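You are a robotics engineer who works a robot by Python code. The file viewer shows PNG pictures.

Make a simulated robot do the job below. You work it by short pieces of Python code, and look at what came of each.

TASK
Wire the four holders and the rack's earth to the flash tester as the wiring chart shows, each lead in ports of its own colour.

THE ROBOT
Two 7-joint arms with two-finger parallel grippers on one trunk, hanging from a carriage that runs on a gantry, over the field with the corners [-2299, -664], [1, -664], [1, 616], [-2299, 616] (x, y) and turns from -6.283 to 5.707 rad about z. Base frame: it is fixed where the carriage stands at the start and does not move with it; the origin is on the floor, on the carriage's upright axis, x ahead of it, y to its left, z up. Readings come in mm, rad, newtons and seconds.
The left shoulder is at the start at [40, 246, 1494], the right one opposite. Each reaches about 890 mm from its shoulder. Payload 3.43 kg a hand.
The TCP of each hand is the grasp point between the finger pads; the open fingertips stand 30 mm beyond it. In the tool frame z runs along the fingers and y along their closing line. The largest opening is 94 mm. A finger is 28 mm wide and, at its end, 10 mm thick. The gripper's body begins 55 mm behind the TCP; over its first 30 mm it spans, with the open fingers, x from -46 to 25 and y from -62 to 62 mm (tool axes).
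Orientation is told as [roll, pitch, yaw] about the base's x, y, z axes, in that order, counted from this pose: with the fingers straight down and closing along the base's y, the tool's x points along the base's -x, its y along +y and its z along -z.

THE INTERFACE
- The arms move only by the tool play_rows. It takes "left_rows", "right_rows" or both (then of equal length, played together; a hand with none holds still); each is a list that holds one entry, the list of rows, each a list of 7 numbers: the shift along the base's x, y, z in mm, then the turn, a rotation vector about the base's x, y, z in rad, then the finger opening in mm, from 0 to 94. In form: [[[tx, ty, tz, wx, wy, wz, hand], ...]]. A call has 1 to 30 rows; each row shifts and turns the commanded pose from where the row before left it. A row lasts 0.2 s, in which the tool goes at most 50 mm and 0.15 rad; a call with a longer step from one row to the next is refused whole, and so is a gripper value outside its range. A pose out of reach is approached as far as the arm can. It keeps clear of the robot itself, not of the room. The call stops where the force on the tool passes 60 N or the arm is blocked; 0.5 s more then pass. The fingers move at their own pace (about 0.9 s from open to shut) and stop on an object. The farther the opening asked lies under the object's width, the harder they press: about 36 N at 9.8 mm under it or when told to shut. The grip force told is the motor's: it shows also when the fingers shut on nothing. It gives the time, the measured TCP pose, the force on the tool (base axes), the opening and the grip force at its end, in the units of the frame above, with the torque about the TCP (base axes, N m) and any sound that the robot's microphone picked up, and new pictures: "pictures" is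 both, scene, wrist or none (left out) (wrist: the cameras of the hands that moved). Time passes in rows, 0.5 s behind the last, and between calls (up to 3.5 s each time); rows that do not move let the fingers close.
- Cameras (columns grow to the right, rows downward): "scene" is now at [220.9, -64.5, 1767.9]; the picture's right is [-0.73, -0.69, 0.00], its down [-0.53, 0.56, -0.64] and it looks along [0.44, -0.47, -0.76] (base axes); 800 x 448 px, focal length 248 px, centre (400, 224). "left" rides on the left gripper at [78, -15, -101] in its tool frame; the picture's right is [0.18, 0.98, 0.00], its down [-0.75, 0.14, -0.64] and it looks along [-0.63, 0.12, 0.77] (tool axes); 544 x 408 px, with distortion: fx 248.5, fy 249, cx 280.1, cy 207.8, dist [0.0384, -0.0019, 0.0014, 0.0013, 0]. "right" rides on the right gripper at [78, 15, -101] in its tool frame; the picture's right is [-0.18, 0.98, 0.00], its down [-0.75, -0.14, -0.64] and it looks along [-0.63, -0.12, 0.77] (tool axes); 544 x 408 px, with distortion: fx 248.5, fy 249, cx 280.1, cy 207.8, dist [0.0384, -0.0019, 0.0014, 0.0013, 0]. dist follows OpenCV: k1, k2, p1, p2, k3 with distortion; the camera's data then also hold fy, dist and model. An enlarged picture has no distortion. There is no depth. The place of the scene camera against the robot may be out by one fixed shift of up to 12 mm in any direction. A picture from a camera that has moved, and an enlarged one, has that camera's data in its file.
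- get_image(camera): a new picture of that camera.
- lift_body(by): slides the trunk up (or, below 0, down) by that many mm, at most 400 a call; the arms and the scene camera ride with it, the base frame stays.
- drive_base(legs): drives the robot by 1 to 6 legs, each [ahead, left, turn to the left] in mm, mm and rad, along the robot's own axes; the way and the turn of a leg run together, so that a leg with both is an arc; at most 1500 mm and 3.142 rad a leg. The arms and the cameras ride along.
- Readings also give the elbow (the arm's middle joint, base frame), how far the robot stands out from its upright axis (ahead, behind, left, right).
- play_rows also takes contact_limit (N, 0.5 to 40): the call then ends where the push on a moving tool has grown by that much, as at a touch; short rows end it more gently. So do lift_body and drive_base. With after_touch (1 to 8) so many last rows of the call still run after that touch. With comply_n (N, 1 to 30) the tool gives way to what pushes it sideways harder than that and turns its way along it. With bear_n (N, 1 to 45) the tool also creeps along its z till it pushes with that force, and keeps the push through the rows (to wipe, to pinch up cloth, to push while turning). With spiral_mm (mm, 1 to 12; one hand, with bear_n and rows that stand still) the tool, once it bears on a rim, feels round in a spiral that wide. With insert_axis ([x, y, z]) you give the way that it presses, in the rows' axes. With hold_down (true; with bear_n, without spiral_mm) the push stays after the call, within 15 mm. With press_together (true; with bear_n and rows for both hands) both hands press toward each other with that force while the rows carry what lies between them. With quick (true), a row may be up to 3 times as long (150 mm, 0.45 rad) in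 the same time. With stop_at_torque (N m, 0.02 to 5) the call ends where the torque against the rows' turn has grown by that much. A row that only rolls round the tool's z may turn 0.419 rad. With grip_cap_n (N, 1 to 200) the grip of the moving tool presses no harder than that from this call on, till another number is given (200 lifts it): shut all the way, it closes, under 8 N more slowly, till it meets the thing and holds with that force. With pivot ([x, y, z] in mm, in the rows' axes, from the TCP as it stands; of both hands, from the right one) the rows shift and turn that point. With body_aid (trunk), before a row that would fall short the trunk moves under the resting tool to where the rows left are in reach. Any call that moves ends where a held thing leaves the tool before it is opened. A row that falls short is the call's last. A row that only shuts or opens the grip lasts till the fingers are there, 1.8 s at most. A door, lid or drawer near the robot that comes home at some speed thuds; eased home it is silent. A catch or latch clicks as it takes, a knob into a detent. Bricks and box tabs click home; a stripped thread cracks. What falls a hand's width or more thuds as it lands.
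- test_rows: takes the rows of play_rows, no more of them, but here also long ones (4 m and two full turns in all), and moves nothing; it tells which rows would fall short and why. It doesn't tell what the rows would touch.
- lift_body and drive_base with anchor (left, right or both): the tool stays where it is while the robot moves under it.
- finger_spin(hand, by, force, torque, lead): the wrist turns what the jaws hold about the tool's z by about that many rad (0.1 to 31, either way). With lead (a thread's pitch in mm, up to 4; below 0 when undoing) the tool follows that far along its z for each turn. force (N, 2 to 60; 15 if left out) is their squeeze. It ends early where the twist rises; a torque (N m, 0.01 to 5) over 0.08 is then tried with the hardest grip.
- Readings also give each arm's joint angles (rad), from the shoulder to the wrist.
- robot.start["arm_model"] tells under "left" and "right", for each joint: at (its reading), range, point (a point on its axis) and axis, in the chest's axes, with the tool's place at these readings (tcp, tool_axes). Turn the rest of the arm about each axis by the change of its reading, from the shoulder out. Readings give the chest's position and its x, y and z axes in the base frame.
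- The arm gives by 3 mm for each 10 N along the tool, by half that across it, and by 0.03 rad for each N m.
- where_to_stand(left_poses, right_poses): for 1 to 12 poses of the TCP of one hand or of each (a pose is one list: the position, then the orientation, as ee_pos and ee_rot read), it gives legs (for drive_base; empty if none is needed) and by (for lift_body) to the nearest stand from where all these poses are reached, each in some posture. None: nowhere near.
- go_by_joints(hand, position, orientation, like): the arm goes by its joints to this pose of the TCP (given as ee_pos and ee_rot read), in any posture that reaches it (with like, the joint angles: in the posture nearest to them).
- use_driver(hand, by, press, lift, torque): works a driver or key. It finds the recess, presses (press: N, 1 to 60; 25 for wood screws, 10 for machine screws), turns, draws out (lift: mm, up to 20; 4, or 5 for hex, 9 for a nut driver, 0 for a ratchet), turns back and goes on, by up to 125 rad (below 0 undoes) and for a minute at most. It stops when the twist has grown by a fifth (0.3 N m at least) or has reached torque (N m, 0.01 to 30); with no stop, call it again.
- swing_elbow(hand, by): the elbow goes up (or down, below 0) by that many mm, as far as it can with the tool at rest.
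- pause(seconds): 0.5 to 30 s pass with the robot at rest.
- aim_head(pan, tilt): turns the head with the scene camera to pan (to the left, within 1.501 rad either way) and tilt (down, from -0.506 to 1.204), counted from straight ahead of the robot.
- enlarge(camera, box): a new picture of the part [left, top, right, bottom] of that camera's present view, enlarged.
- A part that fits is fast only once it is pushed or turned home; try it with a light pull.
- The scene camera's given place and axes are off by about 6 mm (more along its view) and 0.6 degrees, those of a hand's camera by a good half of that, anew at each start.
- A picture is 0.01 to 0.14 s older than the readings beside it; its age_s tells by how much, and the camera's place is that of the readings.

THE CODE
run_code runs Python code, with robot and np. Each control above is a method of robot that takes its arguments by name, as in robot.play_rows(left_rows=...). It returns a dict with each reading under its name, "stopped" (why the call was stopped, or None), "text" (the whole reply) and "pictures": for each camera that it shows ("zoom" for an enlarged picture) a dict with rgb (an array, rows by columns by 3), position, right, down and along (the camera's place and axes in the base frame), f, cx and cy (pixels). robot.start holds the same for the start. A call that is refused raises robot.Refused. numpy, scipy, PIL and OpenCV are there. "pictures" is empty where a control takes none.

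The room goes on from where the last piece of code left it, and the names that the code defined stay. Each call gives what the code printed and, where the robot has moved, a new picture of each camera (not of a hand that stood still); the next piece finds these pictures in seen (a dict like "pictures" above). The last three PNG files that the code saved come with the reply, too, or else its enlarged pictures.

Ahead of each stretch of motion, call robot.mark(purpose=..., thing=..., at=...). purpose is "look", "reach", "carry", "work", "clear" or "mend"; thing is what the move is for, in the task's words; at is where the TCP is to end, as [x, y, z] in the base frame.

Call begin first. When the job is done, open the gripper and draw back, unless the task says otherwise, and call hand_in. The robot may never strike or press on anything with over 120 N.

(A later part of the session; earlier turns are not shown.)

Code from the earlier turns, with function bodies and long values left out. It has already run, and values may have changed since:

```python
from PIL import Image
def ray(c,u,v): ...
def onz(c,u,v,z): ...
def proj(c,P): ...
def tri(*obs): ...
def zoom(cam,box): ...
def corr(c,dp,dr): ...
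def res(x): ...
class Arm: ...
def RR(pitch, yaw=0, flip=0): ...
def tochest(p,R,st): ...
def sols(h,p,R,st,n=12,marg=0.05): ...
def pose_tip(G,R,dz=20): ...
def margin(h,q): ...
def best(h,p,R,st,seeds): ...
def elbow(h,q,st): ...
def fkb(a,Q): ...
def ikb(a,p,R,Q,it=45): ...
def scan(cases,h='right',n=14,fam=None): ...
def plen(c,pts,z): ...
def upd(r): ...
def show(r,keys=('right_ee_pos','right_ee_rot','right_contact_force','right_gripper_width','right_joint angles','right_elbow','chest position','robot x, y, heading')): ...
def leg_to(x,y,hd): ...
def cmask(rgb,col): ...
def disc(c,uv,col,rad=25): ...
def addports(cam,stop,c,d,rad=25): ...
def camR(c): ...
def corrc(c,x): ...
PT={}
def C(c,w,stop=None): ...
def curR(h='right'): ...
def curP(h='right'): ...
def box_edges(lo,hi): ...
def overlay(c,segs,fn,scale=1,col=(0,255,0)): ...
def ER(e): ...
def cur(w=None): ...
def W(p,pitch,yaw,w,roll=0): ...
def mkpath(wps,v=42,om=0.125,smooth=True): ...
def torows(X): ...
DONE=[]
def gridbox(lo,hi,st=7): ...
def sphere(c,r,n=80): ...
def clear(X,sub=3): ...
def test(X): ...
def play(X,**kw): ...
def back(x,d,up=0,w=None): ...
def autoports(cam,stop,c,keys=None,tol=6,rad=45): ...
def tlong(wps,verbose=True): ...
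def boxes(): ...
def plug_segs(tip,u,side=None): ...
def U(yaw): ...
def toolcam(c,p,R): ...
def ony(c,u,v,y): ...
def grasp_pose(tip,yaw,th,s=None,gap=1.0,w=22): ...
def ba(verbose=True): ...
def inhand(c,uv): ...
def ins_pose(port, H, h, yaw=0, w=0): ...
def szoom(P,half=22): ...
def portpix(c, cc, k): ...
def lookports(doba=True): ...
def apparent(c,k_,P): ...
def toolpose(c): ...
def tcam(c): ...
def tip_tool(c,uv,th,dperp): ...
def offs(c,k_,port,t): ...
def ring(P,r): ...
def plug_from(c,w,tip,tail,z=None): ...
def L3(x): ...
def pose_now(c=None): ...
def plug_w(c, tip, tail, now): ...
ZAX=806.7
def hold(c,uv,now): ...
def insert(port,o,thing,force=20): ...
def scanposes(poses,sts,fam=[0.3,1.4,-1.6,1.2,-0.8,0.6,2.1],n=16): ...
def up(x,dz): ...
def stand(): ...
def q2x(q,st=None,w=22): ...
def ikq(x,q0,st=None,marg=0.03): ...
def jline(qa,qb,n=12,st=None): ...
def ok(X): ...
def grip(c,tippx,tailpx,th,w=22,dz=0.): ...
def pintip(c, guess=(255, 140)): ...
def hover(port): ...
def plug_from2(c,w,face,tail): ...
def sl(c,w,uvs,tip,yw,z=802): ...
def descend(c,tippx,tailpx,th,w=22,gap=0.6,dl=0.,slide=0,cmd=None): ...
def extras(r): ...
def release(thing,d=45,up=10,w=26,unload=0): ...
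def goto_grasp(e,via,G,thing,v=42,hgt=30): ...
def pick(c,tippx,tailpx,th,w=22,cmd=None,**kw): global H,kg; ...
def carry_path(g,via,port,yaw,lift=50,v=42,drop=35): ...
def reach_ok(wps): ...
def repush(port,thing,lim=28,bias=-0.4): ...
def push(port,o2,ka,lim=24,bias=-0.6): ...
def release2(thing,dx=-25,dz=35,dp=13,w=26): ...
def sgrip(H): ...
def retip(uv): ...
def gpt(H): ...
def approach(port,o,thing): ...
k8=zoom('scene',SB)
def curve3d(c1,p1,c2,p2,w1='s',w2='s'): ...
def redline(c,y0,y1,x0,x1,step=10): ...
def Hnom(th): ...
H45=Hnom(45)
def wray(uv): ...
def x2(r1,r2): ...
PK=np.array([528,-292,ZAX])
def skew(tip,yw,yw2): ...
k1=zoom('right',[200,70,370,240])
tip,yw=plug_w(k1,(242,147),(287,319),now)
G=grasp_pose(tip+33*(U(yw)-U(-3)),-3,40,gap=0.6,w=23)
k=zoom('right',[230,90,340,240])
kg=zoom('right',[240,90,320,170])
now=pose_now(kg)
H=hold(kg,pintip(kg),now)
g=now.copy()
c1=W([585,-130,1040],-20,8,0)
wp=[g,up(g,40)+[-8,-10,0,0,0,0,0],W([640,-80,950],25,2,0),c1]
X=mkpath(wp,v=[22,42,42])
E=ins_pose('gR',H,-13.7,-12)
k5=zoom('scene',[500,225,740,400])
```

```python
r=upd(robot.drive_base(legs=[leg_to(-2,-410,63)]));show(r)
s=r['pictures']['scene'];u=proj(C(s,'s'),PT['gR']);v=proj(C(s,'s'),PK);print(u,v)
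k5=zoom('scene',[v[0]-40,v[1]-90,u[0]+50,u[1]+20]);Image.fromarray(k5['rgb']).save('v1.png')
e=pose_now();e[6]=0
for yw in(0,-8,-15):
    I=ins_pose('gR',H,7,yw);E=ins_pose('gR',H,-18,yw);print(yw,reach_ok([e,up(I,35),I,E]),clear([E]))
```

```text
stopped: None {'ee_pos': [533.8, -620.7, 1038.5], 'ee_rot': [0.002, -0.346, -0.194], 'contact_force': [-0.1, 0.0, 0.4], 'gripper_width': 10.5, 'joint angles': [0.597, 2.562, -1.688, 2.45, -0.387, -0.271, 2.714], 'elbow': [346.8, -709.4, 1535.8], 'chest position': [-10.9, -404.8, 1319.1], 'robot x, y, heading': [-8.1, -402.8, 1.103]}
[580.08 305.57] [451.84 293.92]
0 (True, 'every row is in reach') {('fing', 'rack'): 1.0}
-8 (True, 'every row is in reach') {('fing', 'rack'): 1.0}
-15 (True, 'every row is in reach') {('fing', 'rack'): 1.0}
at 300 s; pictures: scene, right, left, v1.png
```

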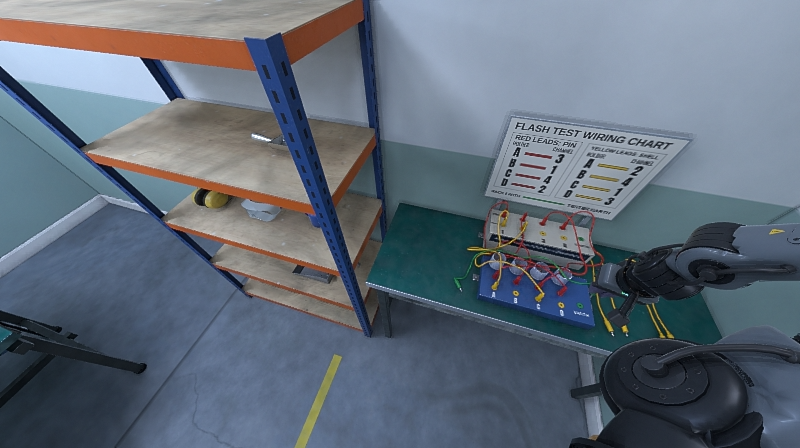

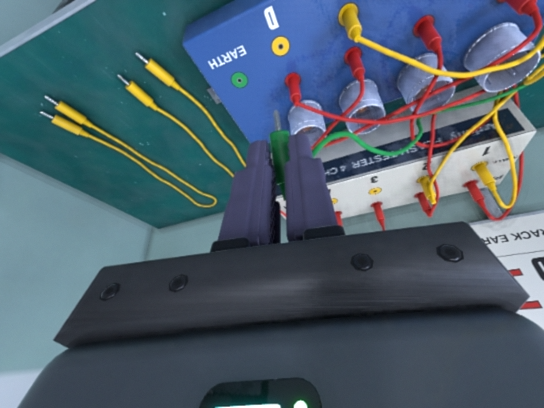

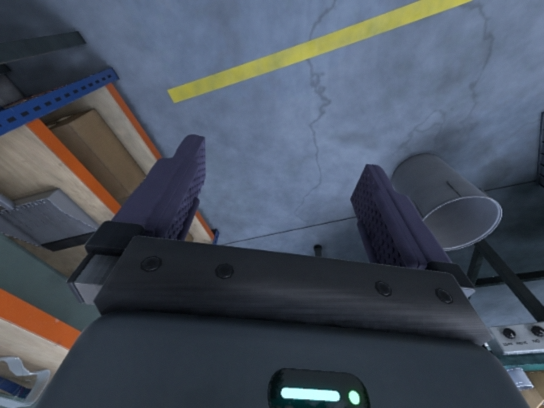

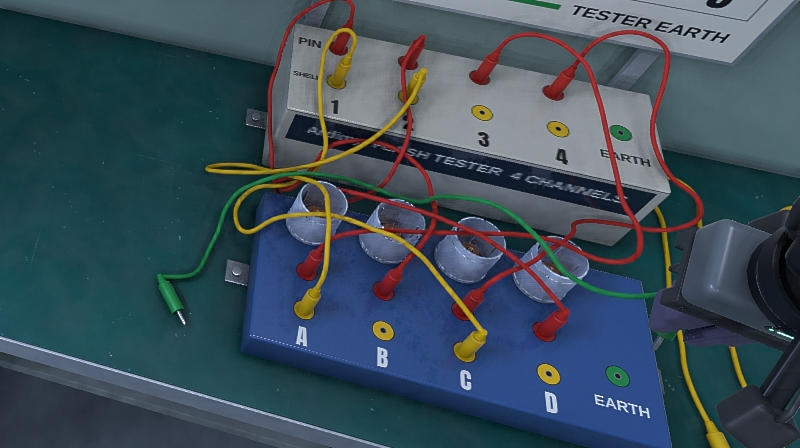

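```python
I=ins_pose('gR',H,7,-6);E=ins_pose('gR',H,-13.7,-6)
X=mkpath([e,up(I,35),I],v=[35,15]);test(X);assert ok(X)
SB=[430,200,650,340]
robot.mark(purpose='carry',thing="green lead to the rack's earth port",at=L3(E));r=play(X);o,k5=hover('gR')
```

```text
test: every row is in reach
rows 9 clear {}
stopped: None {'ee_pos': [566.3, -675.5, 890.6], 'ee_rot': [0.0, -0.876, -0.103], 'contact_force': [0.5, 1.0, -0.5], 'gripper_width': 10.5, 'joint angles': [0.574, 1.648, -2.571, 2.005, 1.271, -0.948, 2.019], 'elbow': [516.2, -655.6, 1312.1], 'chest position': [-11.6, -404.2, 1319.4], 'robot x, y, heading': [-8.2, -403.2, 1.103]}
  off [ 1.   1.9 -0.9] [ 0. -0.  0.]
ports seen {'gR': ([-0.7, -2.0], 0.93), 'yD': ([-1.0, -2.1], 1.05)}
[ 0.2   0.42  0.05 -0.2   0.1   0.  ] offset [-0.84 -1.1  -6.  ] tip px [255.52 152.89]
at 302 s; pictures: scene, right, v0.png, v1.png
```

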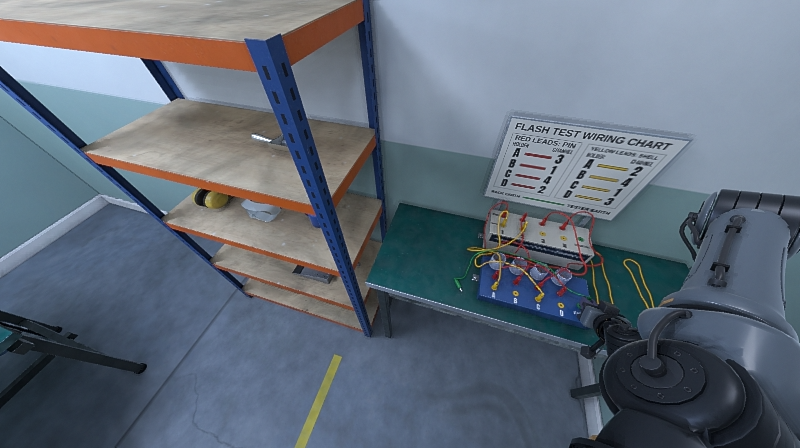

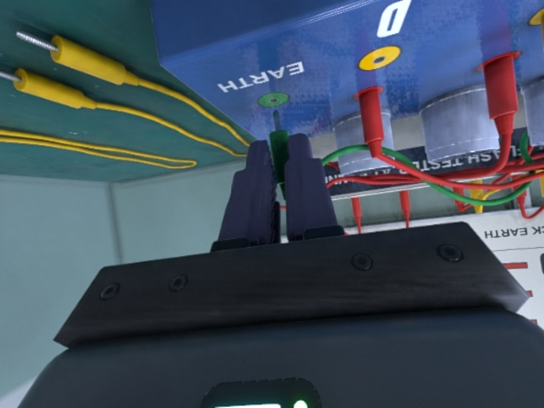

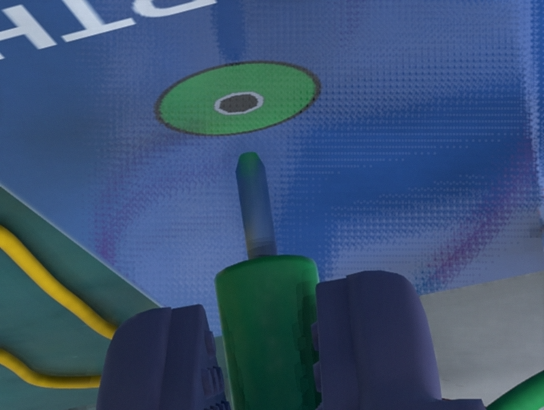

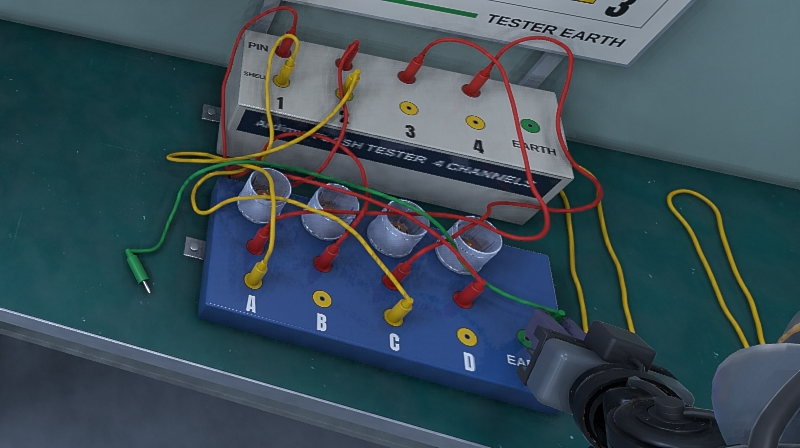

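```python
o=o-retip((248.5,153));print(o)
o2,ka=approach('gR',o,"green lead into the rack's earth port");r=push('gR',o2,ka)
```

```text
tip moved [ 0.2 -0.8 -0.3]
[-0.52 -0.59 -6.01]
stopped: None {'ee_pos': [564.6, -676.5, 887.3], 'ee_rot': [-0.002, -0.877, -0.101], 'contact_force': [-1.3, 0.7, 0.7], 'gripper_width': 10.5, 'joint angles': [0.571, 1.628, -2.578, 1.995, 1.281, -0.958, 2.026], 'elbow': [517.7, -653.2, 1308.8], 'chest position': [-11.7, -404.3, 1319.4], 'robot x, y, heading': [-8.2, -403.2, 1.103]}
ports seen {'yD': ([-3.8, -1.7], 1.03)}
offset now [-0.3 -0.6 -1.9]
stopped: stopped in row 11 (right hand): the force on the tool changed by as much as was asked; the commanded pose now lies on the row's line, as far along as the tool got {'ee_pos': [565.2, -677.5, 869.3], 'ee_rot': [0.007, -0.882, -0.106], 'contact_force': [3.3, 0.7, -4.2], 'gripper_width': 10.6, 'joint angles': [0.518, 1.555, -2.559, 1.939, 1.304, -0.993, 2.07], 'elbow': [523.5, -638.7, 1287.7], 'chest position': [-12.0, -403.1, 1318.8], 'robot x, y, heading': [-8.1, -403.3, 1.103]}
['heard: snap']
tip - port [  0.    0.3 -15. ]
at 305 s; pictures: scene, right, v0.png
```

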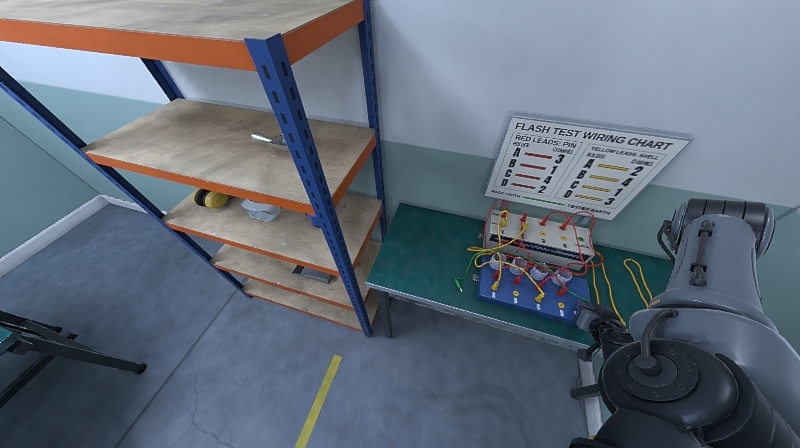

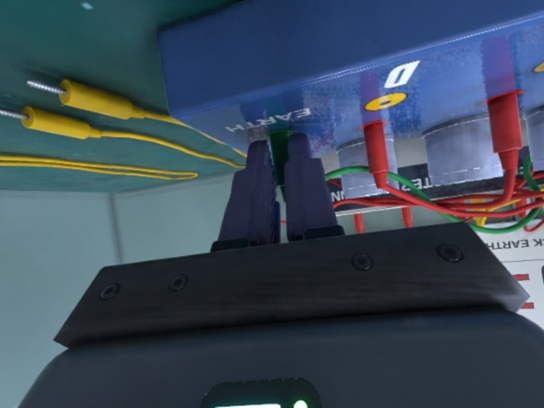

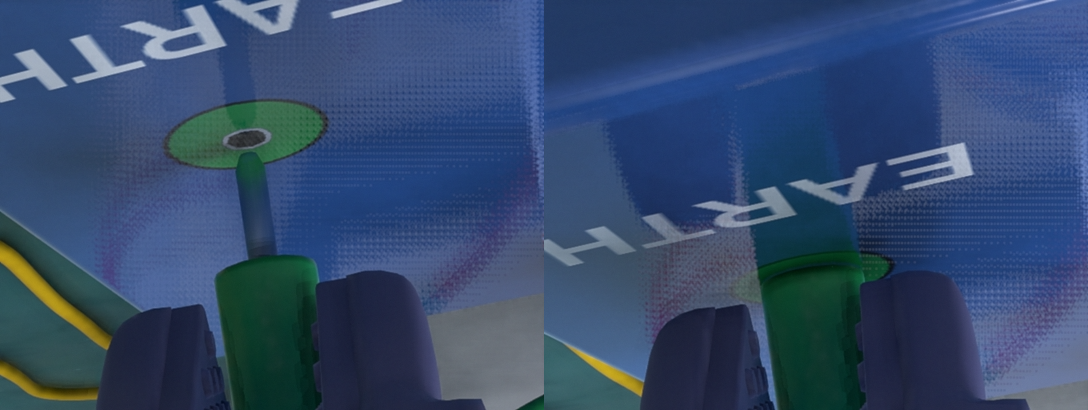

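```python
e=release2("green lead in the rack's earth port",dx=-26,dz=38,dp=12);DONE.append('gR')
kP=zoom('scene',[445,235,535,300]);Image.fromarray(kP['rgb']).save('v1.png')
kq=zoom('scene',[465,232,525,272]);Image.fromarray(kq['rgb']).save('v2.png')
```

```text
stopped: None {'ee_pos': [536.6, -674.0, 908.7], 'ee_rot': [0.0, -0.661, -0.103], 'contact_force': [-0.4, -0.9, -0.5], 'gripper_width': 25.6, 'joint angles': [0.335, 1.895, -2.25, 2.178, 0.864, -0.745, 2.203], 'elbow': [497.3, -668.2, 1389.1], 'chest position': [-12.5, -403.9, 1316.6], 'robot x, y, heading': [-8.2, -403.2, 1.103]}
at 308 s; pictures: scene, right, v0.png, v1.png, v2.png
```

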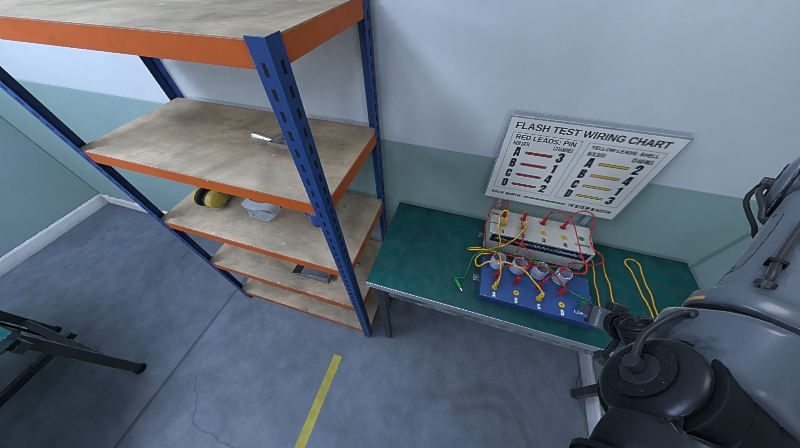

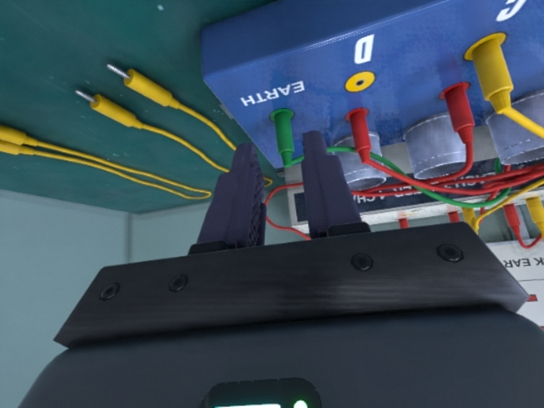

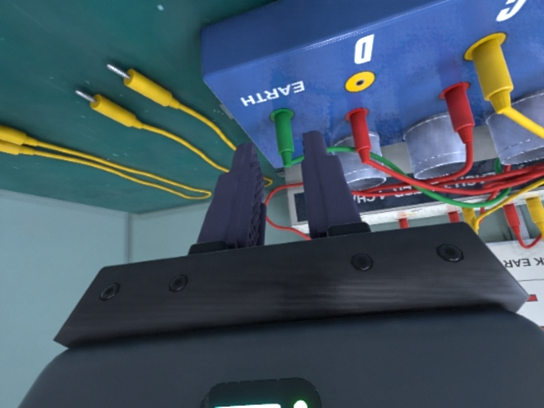

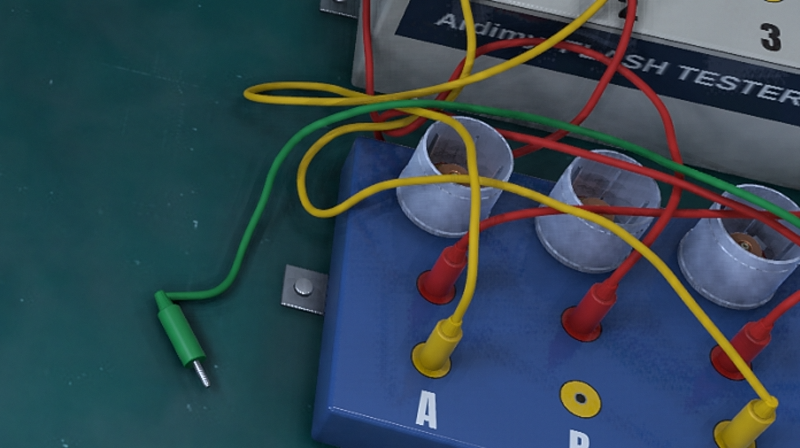

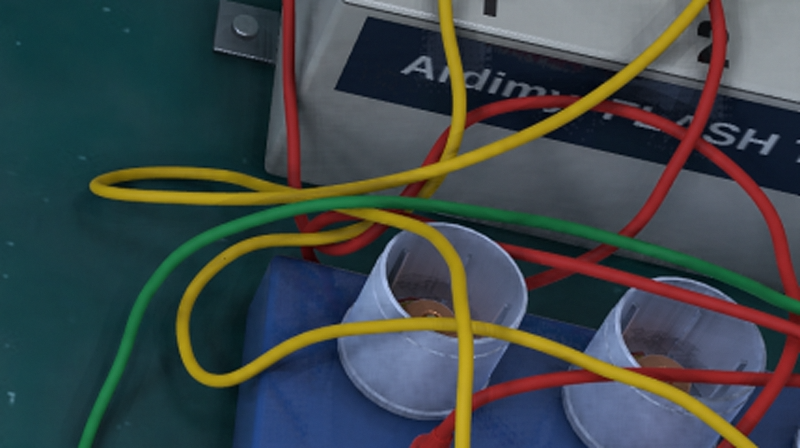

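```python
tP,yP=plug_from(kP,'s',(207,385),(160,292));e[6]=24
for th in(45,42):
  for dy in (0,-8):
    G=grasp_pose(skew(tP,yP,yP+dy),yP+dy,th);via=[W([530,-560,935],-15,0,24),W([550,-380,925],25,yP/2,22)]
    print(th,dy,G.round(1),reach_ok([e]+via+[up(G,30),G]),clear([G]))
scanposes({'P':grasp_pose(tP,yP,45),'gT':ins_pose('gT',H45,-13.7,0),'Pup':up(grasp_pose(tP,yP,45),30)},[(-404,1316,63),(-404,1316,72),(-340,1316,63),(-340,1316,70),(-404,1316,78)],fam=[1.1,1.1,-2.2,0.9,-1.2,1.0,2.2])
```

```text
tip [ 547.5 -323.   806.7] len 52.8 yaw 34.5
45 0 [ 587.5 -295.5  832.     0.     0.8    0.6   22. ] (False, 'right hand would fall short: row 3, 4 (row 3: joint 3, 5 at its end (1 is at the shoulder); short by 6.0 mm and 0.017 rad; another posture of the arm reaches the last pose; with body_aid the robot looks for a place from which the rows are in reach)') {('fing', 'bench'): 1.0}
45 -8 [ 588.9 -297.8  832.     0.     0.8    0.5   22. ] (False, 'right hand would fall short: row 3, 4 (row 3: joint 3, 5 at its end (1 is at the shoulder); short by 6.0 mm and 0.017 rad; another posture of the arm reaches the last pose; with body_aid the robot looks for a place from which the rows are in reach)') {('fing', 'bench'): 1.0}
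42 0 [ 587.  -295.9  832.6    0.     0.7    0.6   22. ] (True, 'every row is in reach') {('fing', 'bench'): 1.0}
42 -8 [ 588.3 -298.1  832.6    0.     0.7    0.5   22. ] (True, 'every row is in reach') {('fing', 'bench'): 1.0}
(-404, 1316, 63) P:-0.12[1.3, 0.6, -2.7, 0.7, -1.2, 1.2, 2.1] gT:0.54[0.7, 2.0, -2.0, 1.6, 0.2, -0.4, 2.4] Pup:-0.06
(-404, 1316, 72) P:0.15[1.3, 0.9, -2.4, 0.9, -1.3, 1.0, 2.0] gT:0.35[0.5, 1.9, -2.2, 1.6, 0.5, -0.4, 2.6] Pup:0.10
(-340, 1316, 63) P:0.12[1.3, 0.8, -2.4, 0.9, -1.3, 0.9, 2.0] gT:0.47[0.5, 1.9, -2.1, 1.5, 0.5, -0.3, 2.5] Pup:0.08
(-340, 1316, 70) P:0.14[1.3, 1.0, -2.3, 1.0, -1.3, 0.8, 2.0] gT:0.21[1.4, 2.3, -2.4, 1.5, 0.1, -0.1, 2.0] Pup:0.09
(-404, 1316, 78) P:0.17[1.2, 1.1, -2.3, 1.0, -1.3, 0.9, 2.0] gT:0.14[1.3, 2.4, -2.4, 1.6, 0.2, -0.2, 2.1] Pup:0.10
at 308 s; pictures: scene
```

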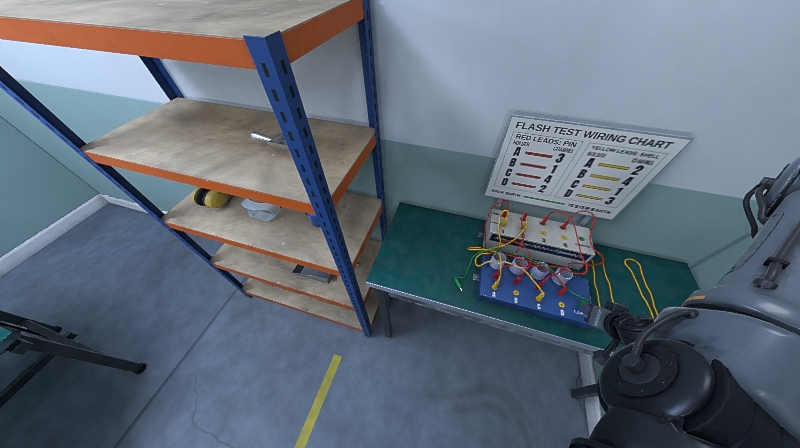

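```python
kT=zoom('scene',[530,205,620,285]);Image.fromarray(kT['rgb']).save('v0.png');Image.fromarray(k8['rgb']).save('v1.png');print(kT['position'],k8['position'])
```

```text
[ 144.9 -235.4 1590.1] [ 128.5  -75.4 1587.5]
at 308 s; pictures: v0.png, v1.png
```

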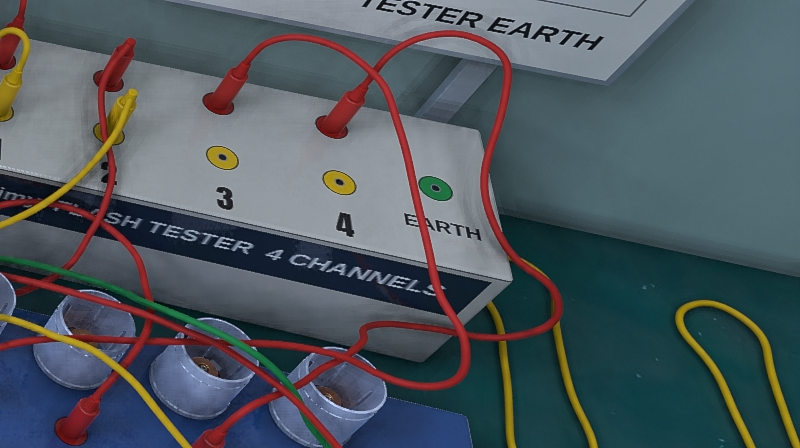

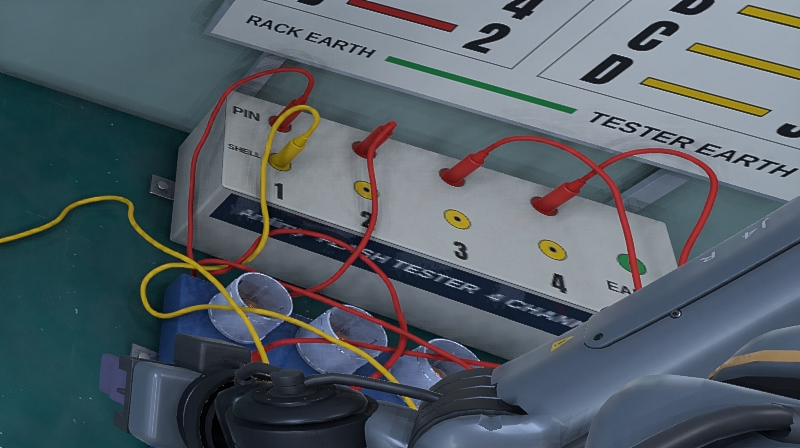

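```python
print(tri((C(kT,'s'),435,188),(C(k8,'s'),631,264)),tri((C(kT,'s'),339,182),(C(k8,'s'),552,250)),PT['gT'],PT['y4'])
A8=[(484,153),(500,142),(520,138),(550,141),(580,155),(603,175),(618,200),(628,235),(635,270),(640,295),(650,340),(660,368)]
curve3d(kT,[(262,45),(300,37),(345,50),(378,76),(396,115),(408,160),(418,205),(430,255),(443,298)],k8,A8)
B8=[(585,180),(605,162),(640,151),(680,153),(708,168),(715,190),(706,215),(690,243),(680,265)]
curve3d(kT,[(385,58),(420,37),(465,35),(500,55),(506,100),(492,145),(484,185)],k8,B8)
```

```text
(array([ 812.24, -680.5 ,  897.85]), [0.32632937334223727, 0.326329373342021]) (array([ 799.78, -624.25,  898.3 ]), [0.4428499252512979, 0.44284992525117567]) [ 811.33 -679.49  899.71] [ 799.36 -623.43  899.68]
(262, 45) [ 839. -555.  962.] 0.1
(300, 37) [ 818. -561.  994.] 0.0
(345, 50) [1090. -728.  745.] 0.0
(378, 76) [1473. -977.  369.] 0.1
(396, 115) [ 797. -623.  967.] 0.3
(408, 160) [ 772. -630.  959.] 0.4
(418, 205) [ 746. -636.  951.] 0.4
(430, 255) [ 723. -645.  939.] 0.8
(443, 298) [ 699. -652.  932.] 0.4
(385, 58) [ 853. -628.  959.] 0.0
(420, 37) [ 718. -560. 1098.] 0.0
(465, 35) [ 854. -657.  988.] 0.0
(500, 55) [1186. -890.  687.] 0.2
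(506, 100) [ 835. -690.  961.] 0.1
(492, 145) [ 815. -690.  941.] 0.4
(484, 185) [ 804. -695.  920.] 2.2
at 308 s; pictures: none, as the robot has not moved
```

```python
G=grasp_pose(skew(tP,yP,yP-5),yP-5,42,w=23);via=[W([530,-560,935],-15,0,24),W([550,-380,925],25,yP/2,23)]
print(reach_ok([e]+via+[up(G,30),G]))
X,k1,k5=goto_grasp(e,via,G,'green earth lead, free plug')
```

```text
(True, 'every row is in reach')
rows 15 {('fing', 'plug_yA'): 16.0}
every row is in reach
stopped: None {'ee_pos': [588.7, -299.1, 862.2], 'ee_rot': [0.0, 0.735, 0.516], 'contact_force': [0.5, 0.2, 0.2], 'gripper_width': 23.4, 'joint angles': [1.311, 0.674, -2.442, 0.688, -1.45, 1.047, 1.932], 'elbow': [517.3, -331.7, 1227.2], 'chest position': [-11.2, -404.7, 1322.5], 'robot x, y, heading': [-8.2, -403.2, 1.103]}
  off [ 0.9 -1.8 -0.4] [0. 0. 0.]
at 312 s; pictures: scene, right, v1.png, v2.png
```

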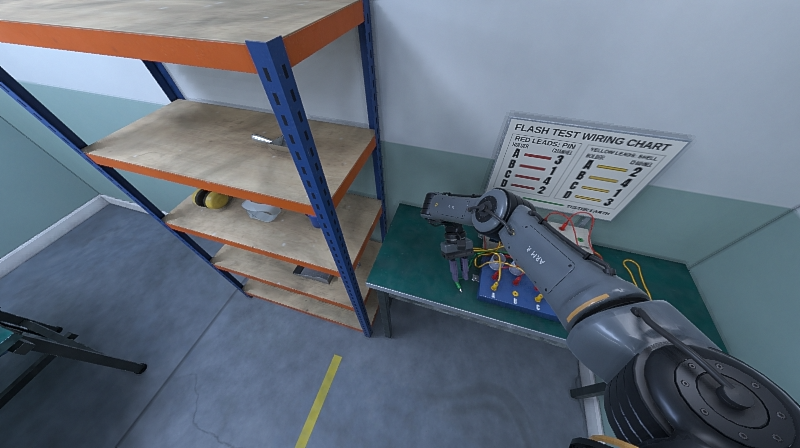

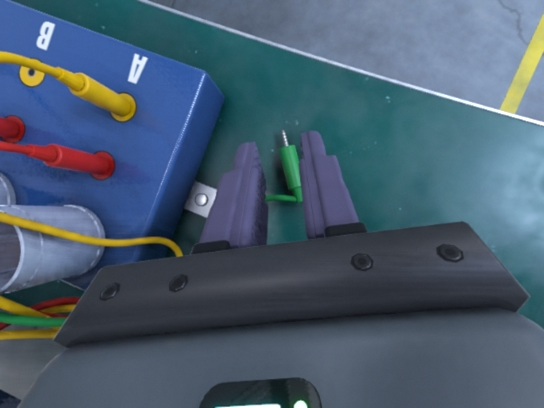

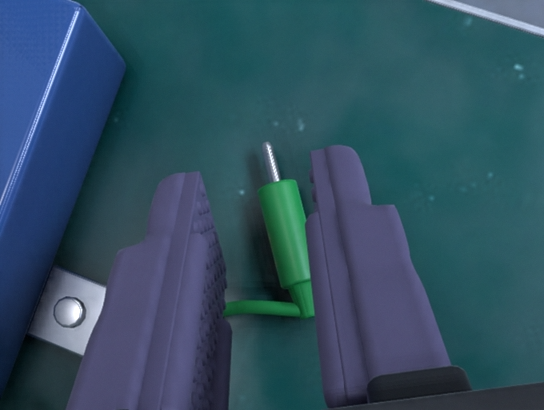

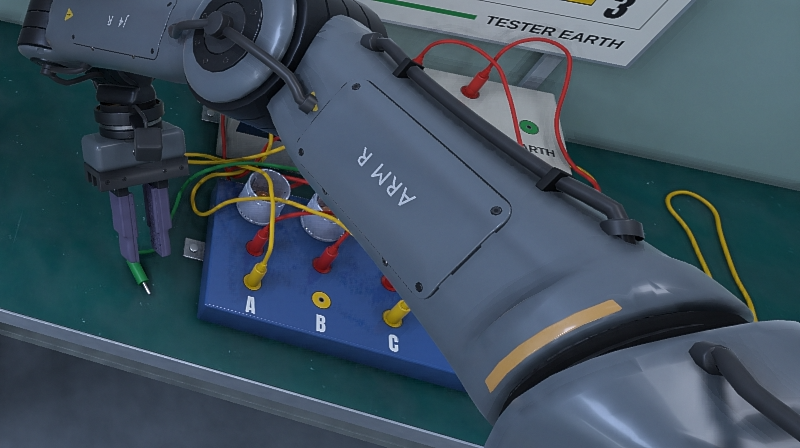

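```python
def descend2(c,tippx,tailpx,th,cmd,dy=0,w=23,gap=0.6,dl=0):
    now=pose_now(c);tip,yw=plug_w(c,tippx,tailpx,now)
    G=grasp_pose(tip+33*(U(yw)-U(yw+dy))+dl*U(yw+90),yw+dy,th,gap=gap,w=w);now[:6]=(now[:6]+cmd[:6])/2;now[6]=w
    X=mkpath([now,up(G,0.45*(now[2]-G[2])),G],v=[14,9]);test(X);assert ok(X)
    r=play(X);k=zoom('right',[230,90,340,240]);Image.fromarray(k['rgb']).save('v1.png');now=pose_now(k);print('left',(G-now).round(2));return G,now
G,now=descend2(k1,(266,142),(308,316),42,X[-1],dy=-4)
```

```text
tip [ 546.  -322.6  806.7] len 53.1 yaw 35.0
test: every row is in reach
rows 5 clear {('fing', 'bench'): 0.6}
stopped: None {'ee_pos': [585.2, -294.7, 833.4], 'ee_rot': [0.002, 0.739, 0.548], 'contact_force': [0.3, 0.1, 0.3], 'gripper_width': 23.4, 'joint angles': [1.283, 0.618, -2.564, 0.686, -1.265, 1.145, 2.053], 'elbow': [507.9, -322.3, 1215.0], 'chest position': [-12.5, -403.8, 1319.9], 'robot x, y, heading': [-8.2, -403.2, 1.103]}
  off [-0.6  1.3  1.2] [0.   0.01 0.01]
left [ 0.44 -0.2  -0.53 -0.   -0.01 -0.   -0.4 ]
at 314 s; pictures: scene, right, v1.png
```

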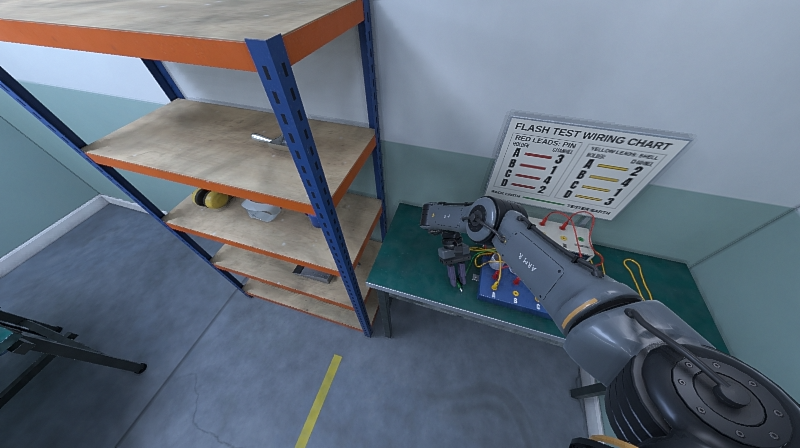

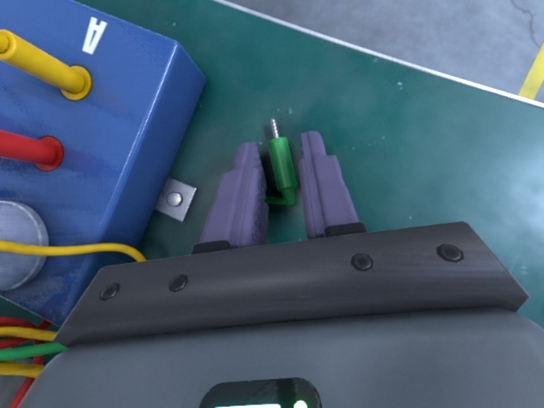

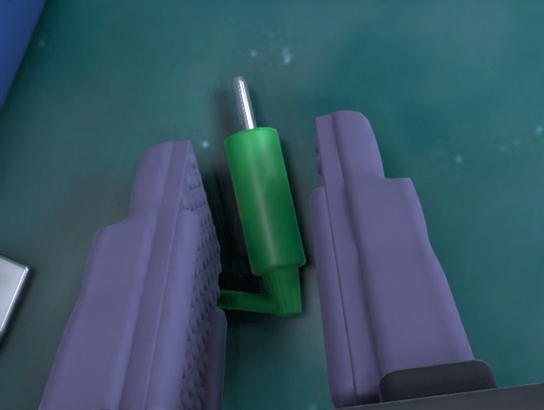

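```python
r=play([[0,0,-0.4,0,0,0,0]]);kg=zoom('right',[240,90,320,170]);now=pose_now(kg);H=hold(kg,pintip(kg),now);g=now.copy();g[6]=0;Image.fromarray(kg['rgb']).save('v1.png')
I=ins_pose('gT',H,7,5);E=ins_pose('gT',H,-13.7,5);print(I.round(1),clear([E]))
a=I+[-28,-2,26,0,0,0,0]
wp=[g,up(g,50),W([610,-370,975],15,20,0),W([640,-590,1030],-25,8,0),W([680,-705,1020],-45,5,0),a,I]
print(reach_ok(wp+[E]));X=mkpath(wp,v=[22,42,42,40,32,15]);test(X)
```

```text
stopped: None {'ee_pos': [585.2, -294.2, 833.5], 'ee_rot': [0.002, 0.737, 0.546], 'contact_force': [0.3, -0.6, 0.2], 'gripper_width': 10.8, 'joint angles': [1.283, 0.616, -2.566, 0.684, -1.267, 1.147, 2.053], 'elbow': [505.6, -320.2, 1218.3], 'chest position': [-12.4, -403.9, 1319.9], 'robot x, y, heading': [-8.2, -403.2, 1.103]}
t [16.9  0.7 51.4] s 23.6 th 42.2
[ 784.7 -682.5  953.8    0.    -0.8    0.1    0. ] {('fing', 'tester'): 2.9}
(True, 'every row is in reach')
test: every row is in reach
rows 23 clear {('fing', 'bench'): 1.9}
at 315 s; pictures: scene, right, v1.png
```

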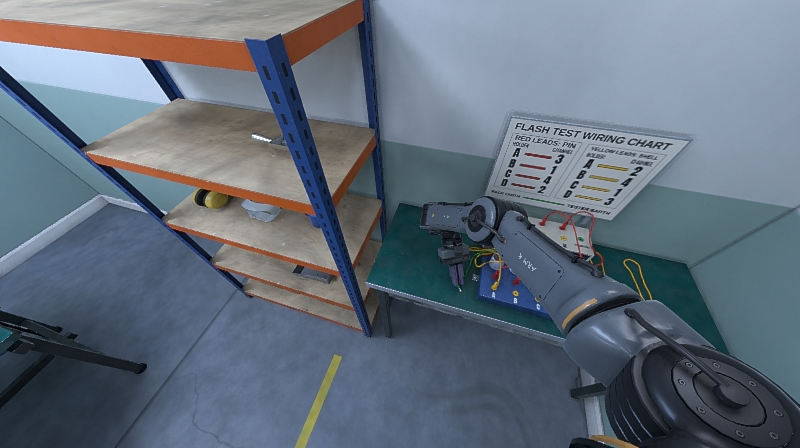

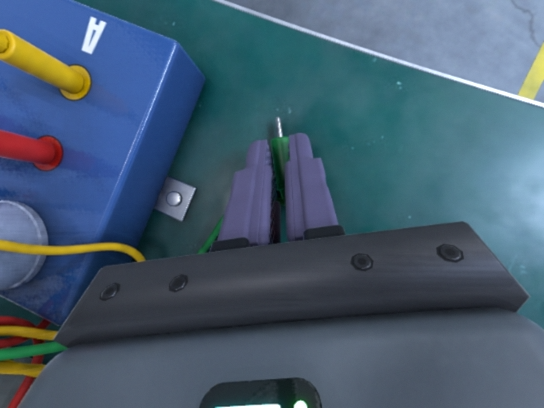

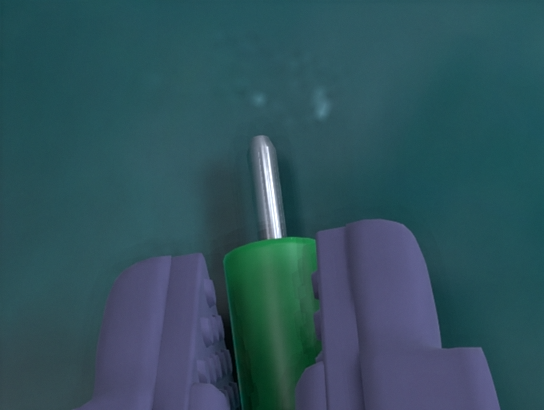

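```python
robot.mark(purpose='carry',thing="green lead to the tester's earth port",at=L3(E));r=play(X);o,k5=hover('gT')
```

```text
stopped: None {'ee_pos': [784.9, -683.0, 952.1], 'ee_rot': [-0.001, -0.836, 0.091], 'contact_force': [-0.3, 0.1, -0.1], 'gripper_width': 10.8, 'joint angles': [1.274, 2.161, -2.22, 1.616, 0.08, -0.253, 1.995], 'elbow': [416.5, -761.5, 1353.2], 'chest position': [-12.6, -404.4, 1321.6], 'robot x, y, heading': [-8.2, -403.2, 1.103]}
  off [ 0.2 -0.5 -1.7] [-0. -0.  0.]
ports seen {'gT': ([1.3, 0.8], 0.91), 'y4': ([0.4, 1.4], 0.96), 'y3': ([-3.2, 1.1], 1.03)}
[-0.28  0.08 -0.77  0.15  0.12  0.3 ] offset [-0.14  0.09 -4.74] tip px [260.93 186.03]
at 320 s; pictures: scene, right, v0.png, v1.png
```

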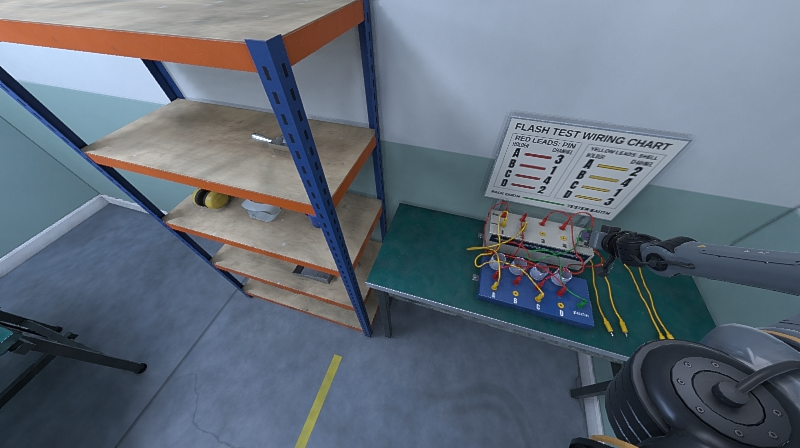

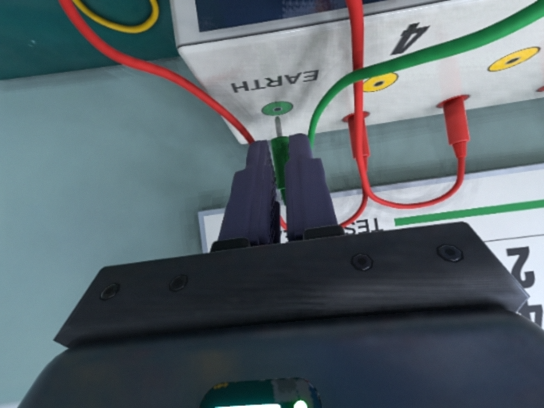

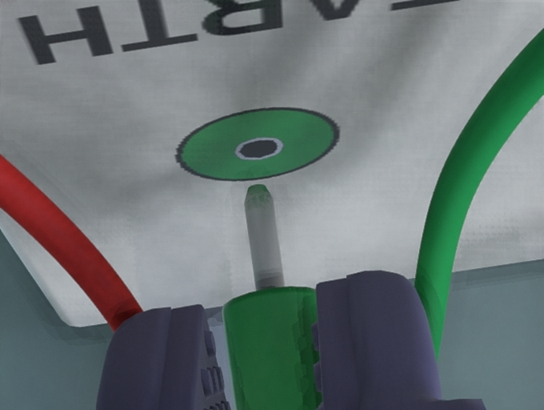

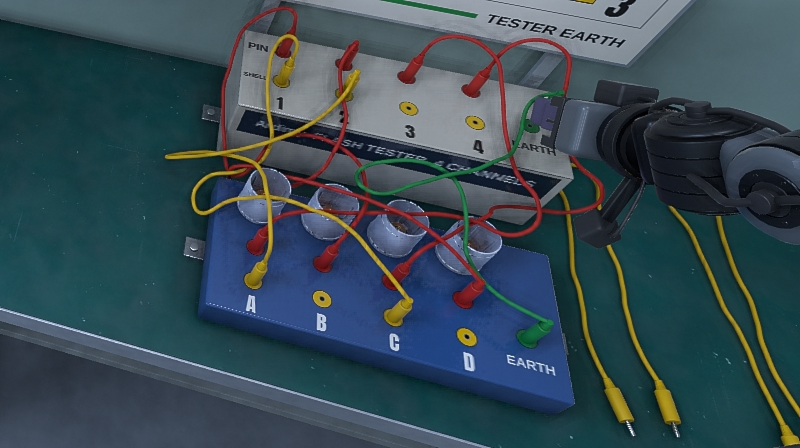

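```python
o=o-retip((258,185));print(o)
o2,ka=approach('gT',o,"green lead into the tester's earth port");r=push('gT',o2,ka)
```

```text
tip moved [ 0.3 -0.3 -0.3]
[ 0.16  0.32 -4.75]
stopped: None {'ee_pos': [784.7, -682.0, 948.3], 'ee_rot': [-0.003, -0.837, 0.092], 'contact_force': [0.0, 0.0, 0.0], 'gripper_width': 10.8, 'joint angles': [1.279, 2.155, -2.232, 1.606, 0.087, -0.251, 1.995], 'elbow': [417.6, -756.2, 1351.3], 'chest position': [-12.6, -404.4, 1321.6], 'robot x, y, heading': [-8.2, -403.2, 1.103]}
ports seen {'gT': ([-0.5, -4.5], 0.9), 'y3': ([0.6, -5.1], 1.08)}
offset now [-0.2  0.7 -1.9]
stopped: stopped in row 12 (right hand): the force on the tool changed by as much as was asked; the commanded pose now lies on the row's line, as far along as the tool got {'ee_pos': [783.6, -680.1, 932.6], 'ee_rot': [-0.009, -0.846, 0.096], 'contact_force': [-0.1, -1.7, 2.3], 'gripper_width': 10.8, 'joint angles': [1.318, 2.124, -2.306, 1.583, 0.138, -0.272, 1.993], 'elbow': [420.9, -753.7, 1341.7], 'chest position': [-12.3, -404.7, 1321.4], 'robot x, y, heading': [-8.1, -403.2, 1.103]}
['heard: snap']
tip - port [ -0.4   1.4 -13.7]
at 324 s; pictures: scene, right, v0.png
```

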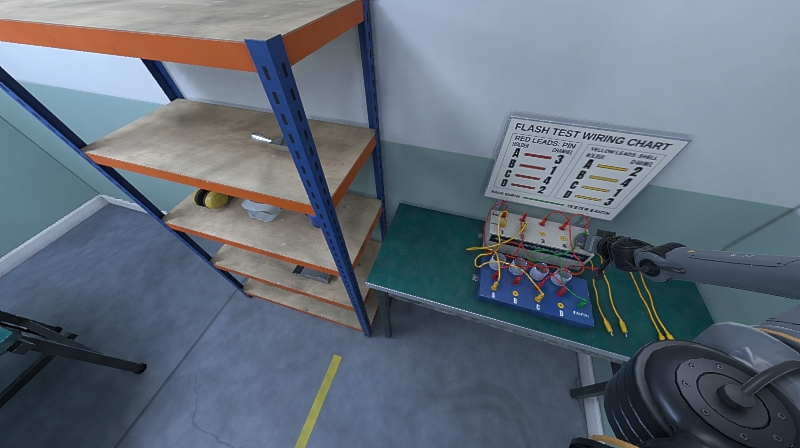

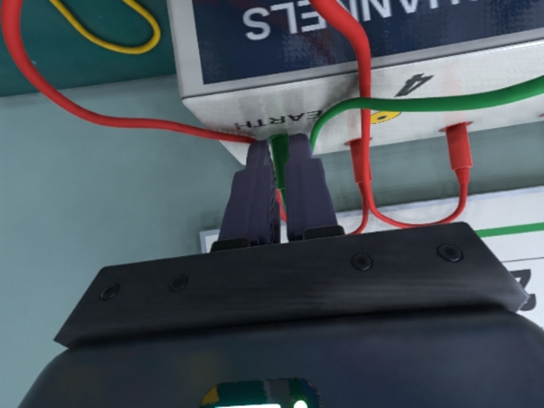

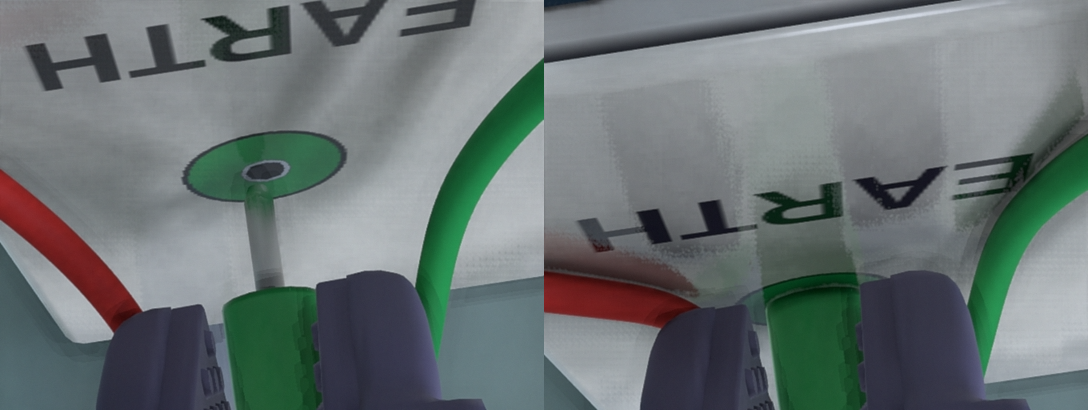

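```python
c0=pose_now();c0[6]=24;e1=back(c0,45,10);e=W([700,-715,1015],-25,5,23)
X=mkpath([c0,e1,e],v=[22,35]);test(X);assert ok(X)
robot.mark(purpose='clear',thing="green lead in the tester's earth port",at=L3(e))
r=play([[0,0,0,0,0,0,24]]+torows(X));DONE.append('gT')
kY=zoom('scene',[590,295,690,355]);Image.fromarray(kY['rgb']).save('v0.png')
kA=zoom('scene',[470,200,690,345]);Image.fromarray(kA['rgb']).save('v1.png')
```

```text
test: every row is in reach
rows 8 clear {('fing', 'tester'): 2.5}
stopped: None {'ee_pos': [699.1, -715.9, 1013.9], 'ee_rot': [0.003, -0.423, 0.085], 'contact_force': [0.8, -0.3, -0.8], 'gripper_width': 23.5, 'joint angles': [0.941, 2.363, -1.841, 1.789, -0.4, 0.066, 2.135], 'elbow': [374.7, -759.2, 1443.1], 'chest position': [-12.6, -404.4, 1321.6], 'robot x, y, heading': [-8.2, -403.2, 1.103]}
at 326 s; pictures: scene, right, v0.png, v1.png
```

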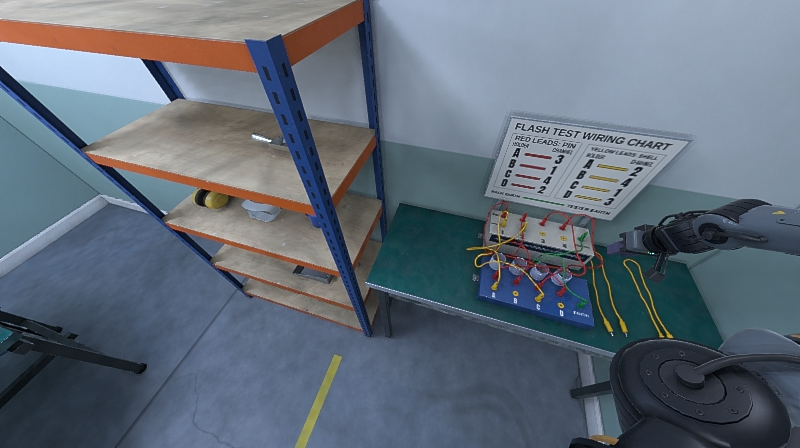

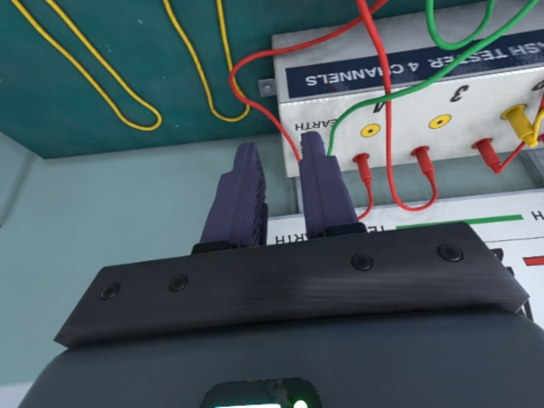

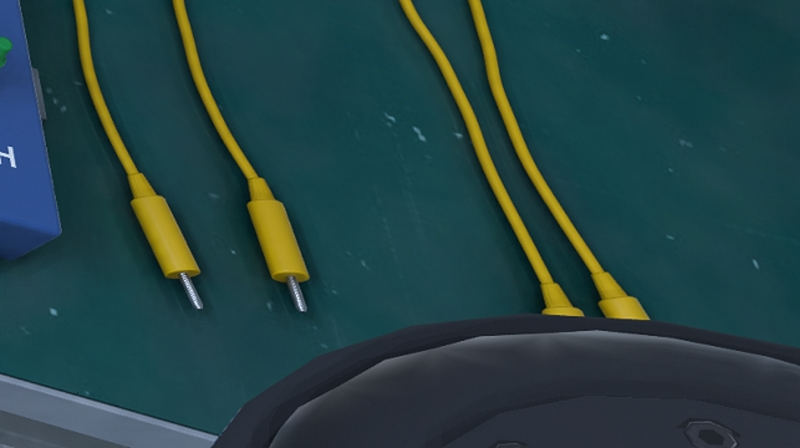

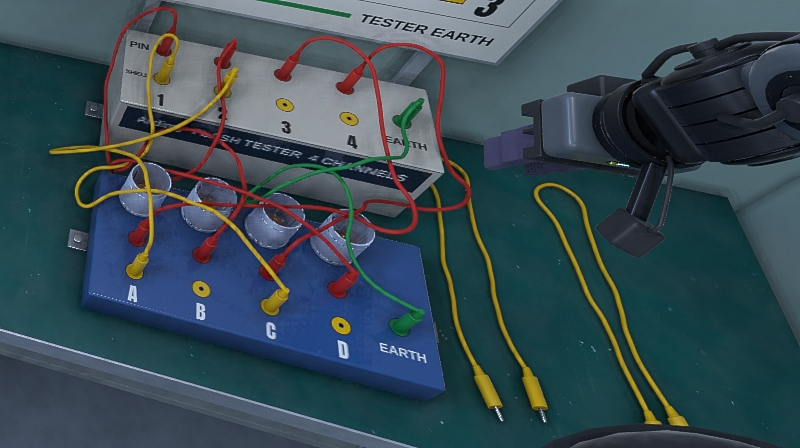

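```python
t3a,y3a=plug_from(kY,'s',(200,308),(135,175));t3b,y3b=plug_from(kY,'s',(303,311),(256,180))
t4a=np.array([534,-921,ZAX]);t4b=np.array([540,-945,ZAX]);print(onz(C(kY,'s'),548,285,ZAX),onz(C(kY,'s'),599,274,ZAX))
poses={'3a':grasp_pose(t3a,y3a,45),'yB':ins_pose('yB',H45,-13.7,0),'3b':grasp_pose(t3b,y3b,45),'4a':grasp_pose(t4a,10,45),'4b':grasp_pose(t4b,10,45),'yD':ins_pose('yD',H45,-13.7,0),'y3':ins_pose('y3',H45,-13.7,0),'y4':ins_pose('y4',H45,-13.7,0)}
scanposes(poses,[(-404,1321,63),(-500,1321,63),(-580,1321,63),(-640,1321,63),(-580,1321,70),(-655,1321,72)],fam=[0.8,1.7,-2.2,1.6,0,0,2.2])
print({k:clear([v]) for k,v in poses.items()})
```

```text
tip [ 535.5 -778.4  806.7] len 52.9 yaw 15.3
tip [ 546.1 -817.4  806.7] len 52.9 yaw 5.7
[ 585.86 -914.19  806.7 ] [ 596.7  -935.28  806.7 ]
(-404, 1321, 63) 3a:0.48[0.5, 1.3, -2.1, 0.8, -1.0, 1.1, 1.7] yB:0.32[0.0, 1.5, -1.5, 2.2, 1.0, -1.2, 1.8] 3b:0.52 4a:-9.00 4b:-9.00 yD:0.22 y3:0.64 y4:0.61
(-500, 1321, 63) 3a:0.29[0.8, 1.4, -2.1, 1.0, -1.2, 0.9, 1.8] yB:0.33[-0.2, 1.4, -1.0, 2.2, 0.7, -1.4, 1.8] 3b:0.41 4a:0.53 4b:0.52 yD:0.34 y3:0.57 y4:0.64
(-580, 1321, 63) 3a:0.22[1.0, 1.3, -2.1, 1.0, -1.2, 0.8, 1.9] yB:0.44[0.1, 1.2, -1.1, 2.1, 0.8, -1.5, 1.5] 3b:0.31 4a:0.46 4b:0.46 yD:0.32 y3:0.38 y4:0.55
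(-640, 1321, 63) 3a:0.21[1.1, 1.3, -2.2, 1.1, -1.3, 0.8, 2.0] yB:0.43[0.0, 1.0, -0.8, 2.0, 0.2, -1.6, 1.8] 3b:0.27 4a:0.33 4b:0.37 yD:0.34 y3:0.52 y4:0.39
(-580, 1321, 70) 3a:0.38[0.7, 1.5, -1.9, 1.1, -1.1, 0.8, 2.0] yB:0.39[-0.2, 1.3, -0.9, 2.1, 0.9, -1.5, 1.6] 3b:0.59 4a:0.81 4b:0.80 yD:0.31 y3:0.43 y4:0.54
(-655, 1321, 72) 3a:0.33[0.8, 1.4, -1.9, 1.2, -1.1, 0.8, 2.1] yB:0.43[-0.3, 1.0, -0.3, 2.1, -0.4, -1.6, 2.3] 3b:0.50 4a:0.77 4b:0.82 yD:0.33 y3:0.22 y4:0.41
{'3a': {('body', 'rack'): 7.6, ('body', 'plug_gR'): 11.5, ('wrist', 'tester'): 11.6, ('fing', 'bench'): 1.0, ('fing', 'rack'): 15.4}, 'yB': {('fing', 'rack'): 3.7}, '3b': {('fing', 'bench'): 1.0}, '4a': {('fing', 'bench'): 1.0}, '4b': {('fing', 'bench'): 1.0}, 'yD': {('fing', 'rack'): 3.7}, 'y3': {('fing', 'tester'): 3.7}, 'y4': {('fing', 'tester'): 3.7}}
at 326 s; pictures: none, as the robot has not moved
```

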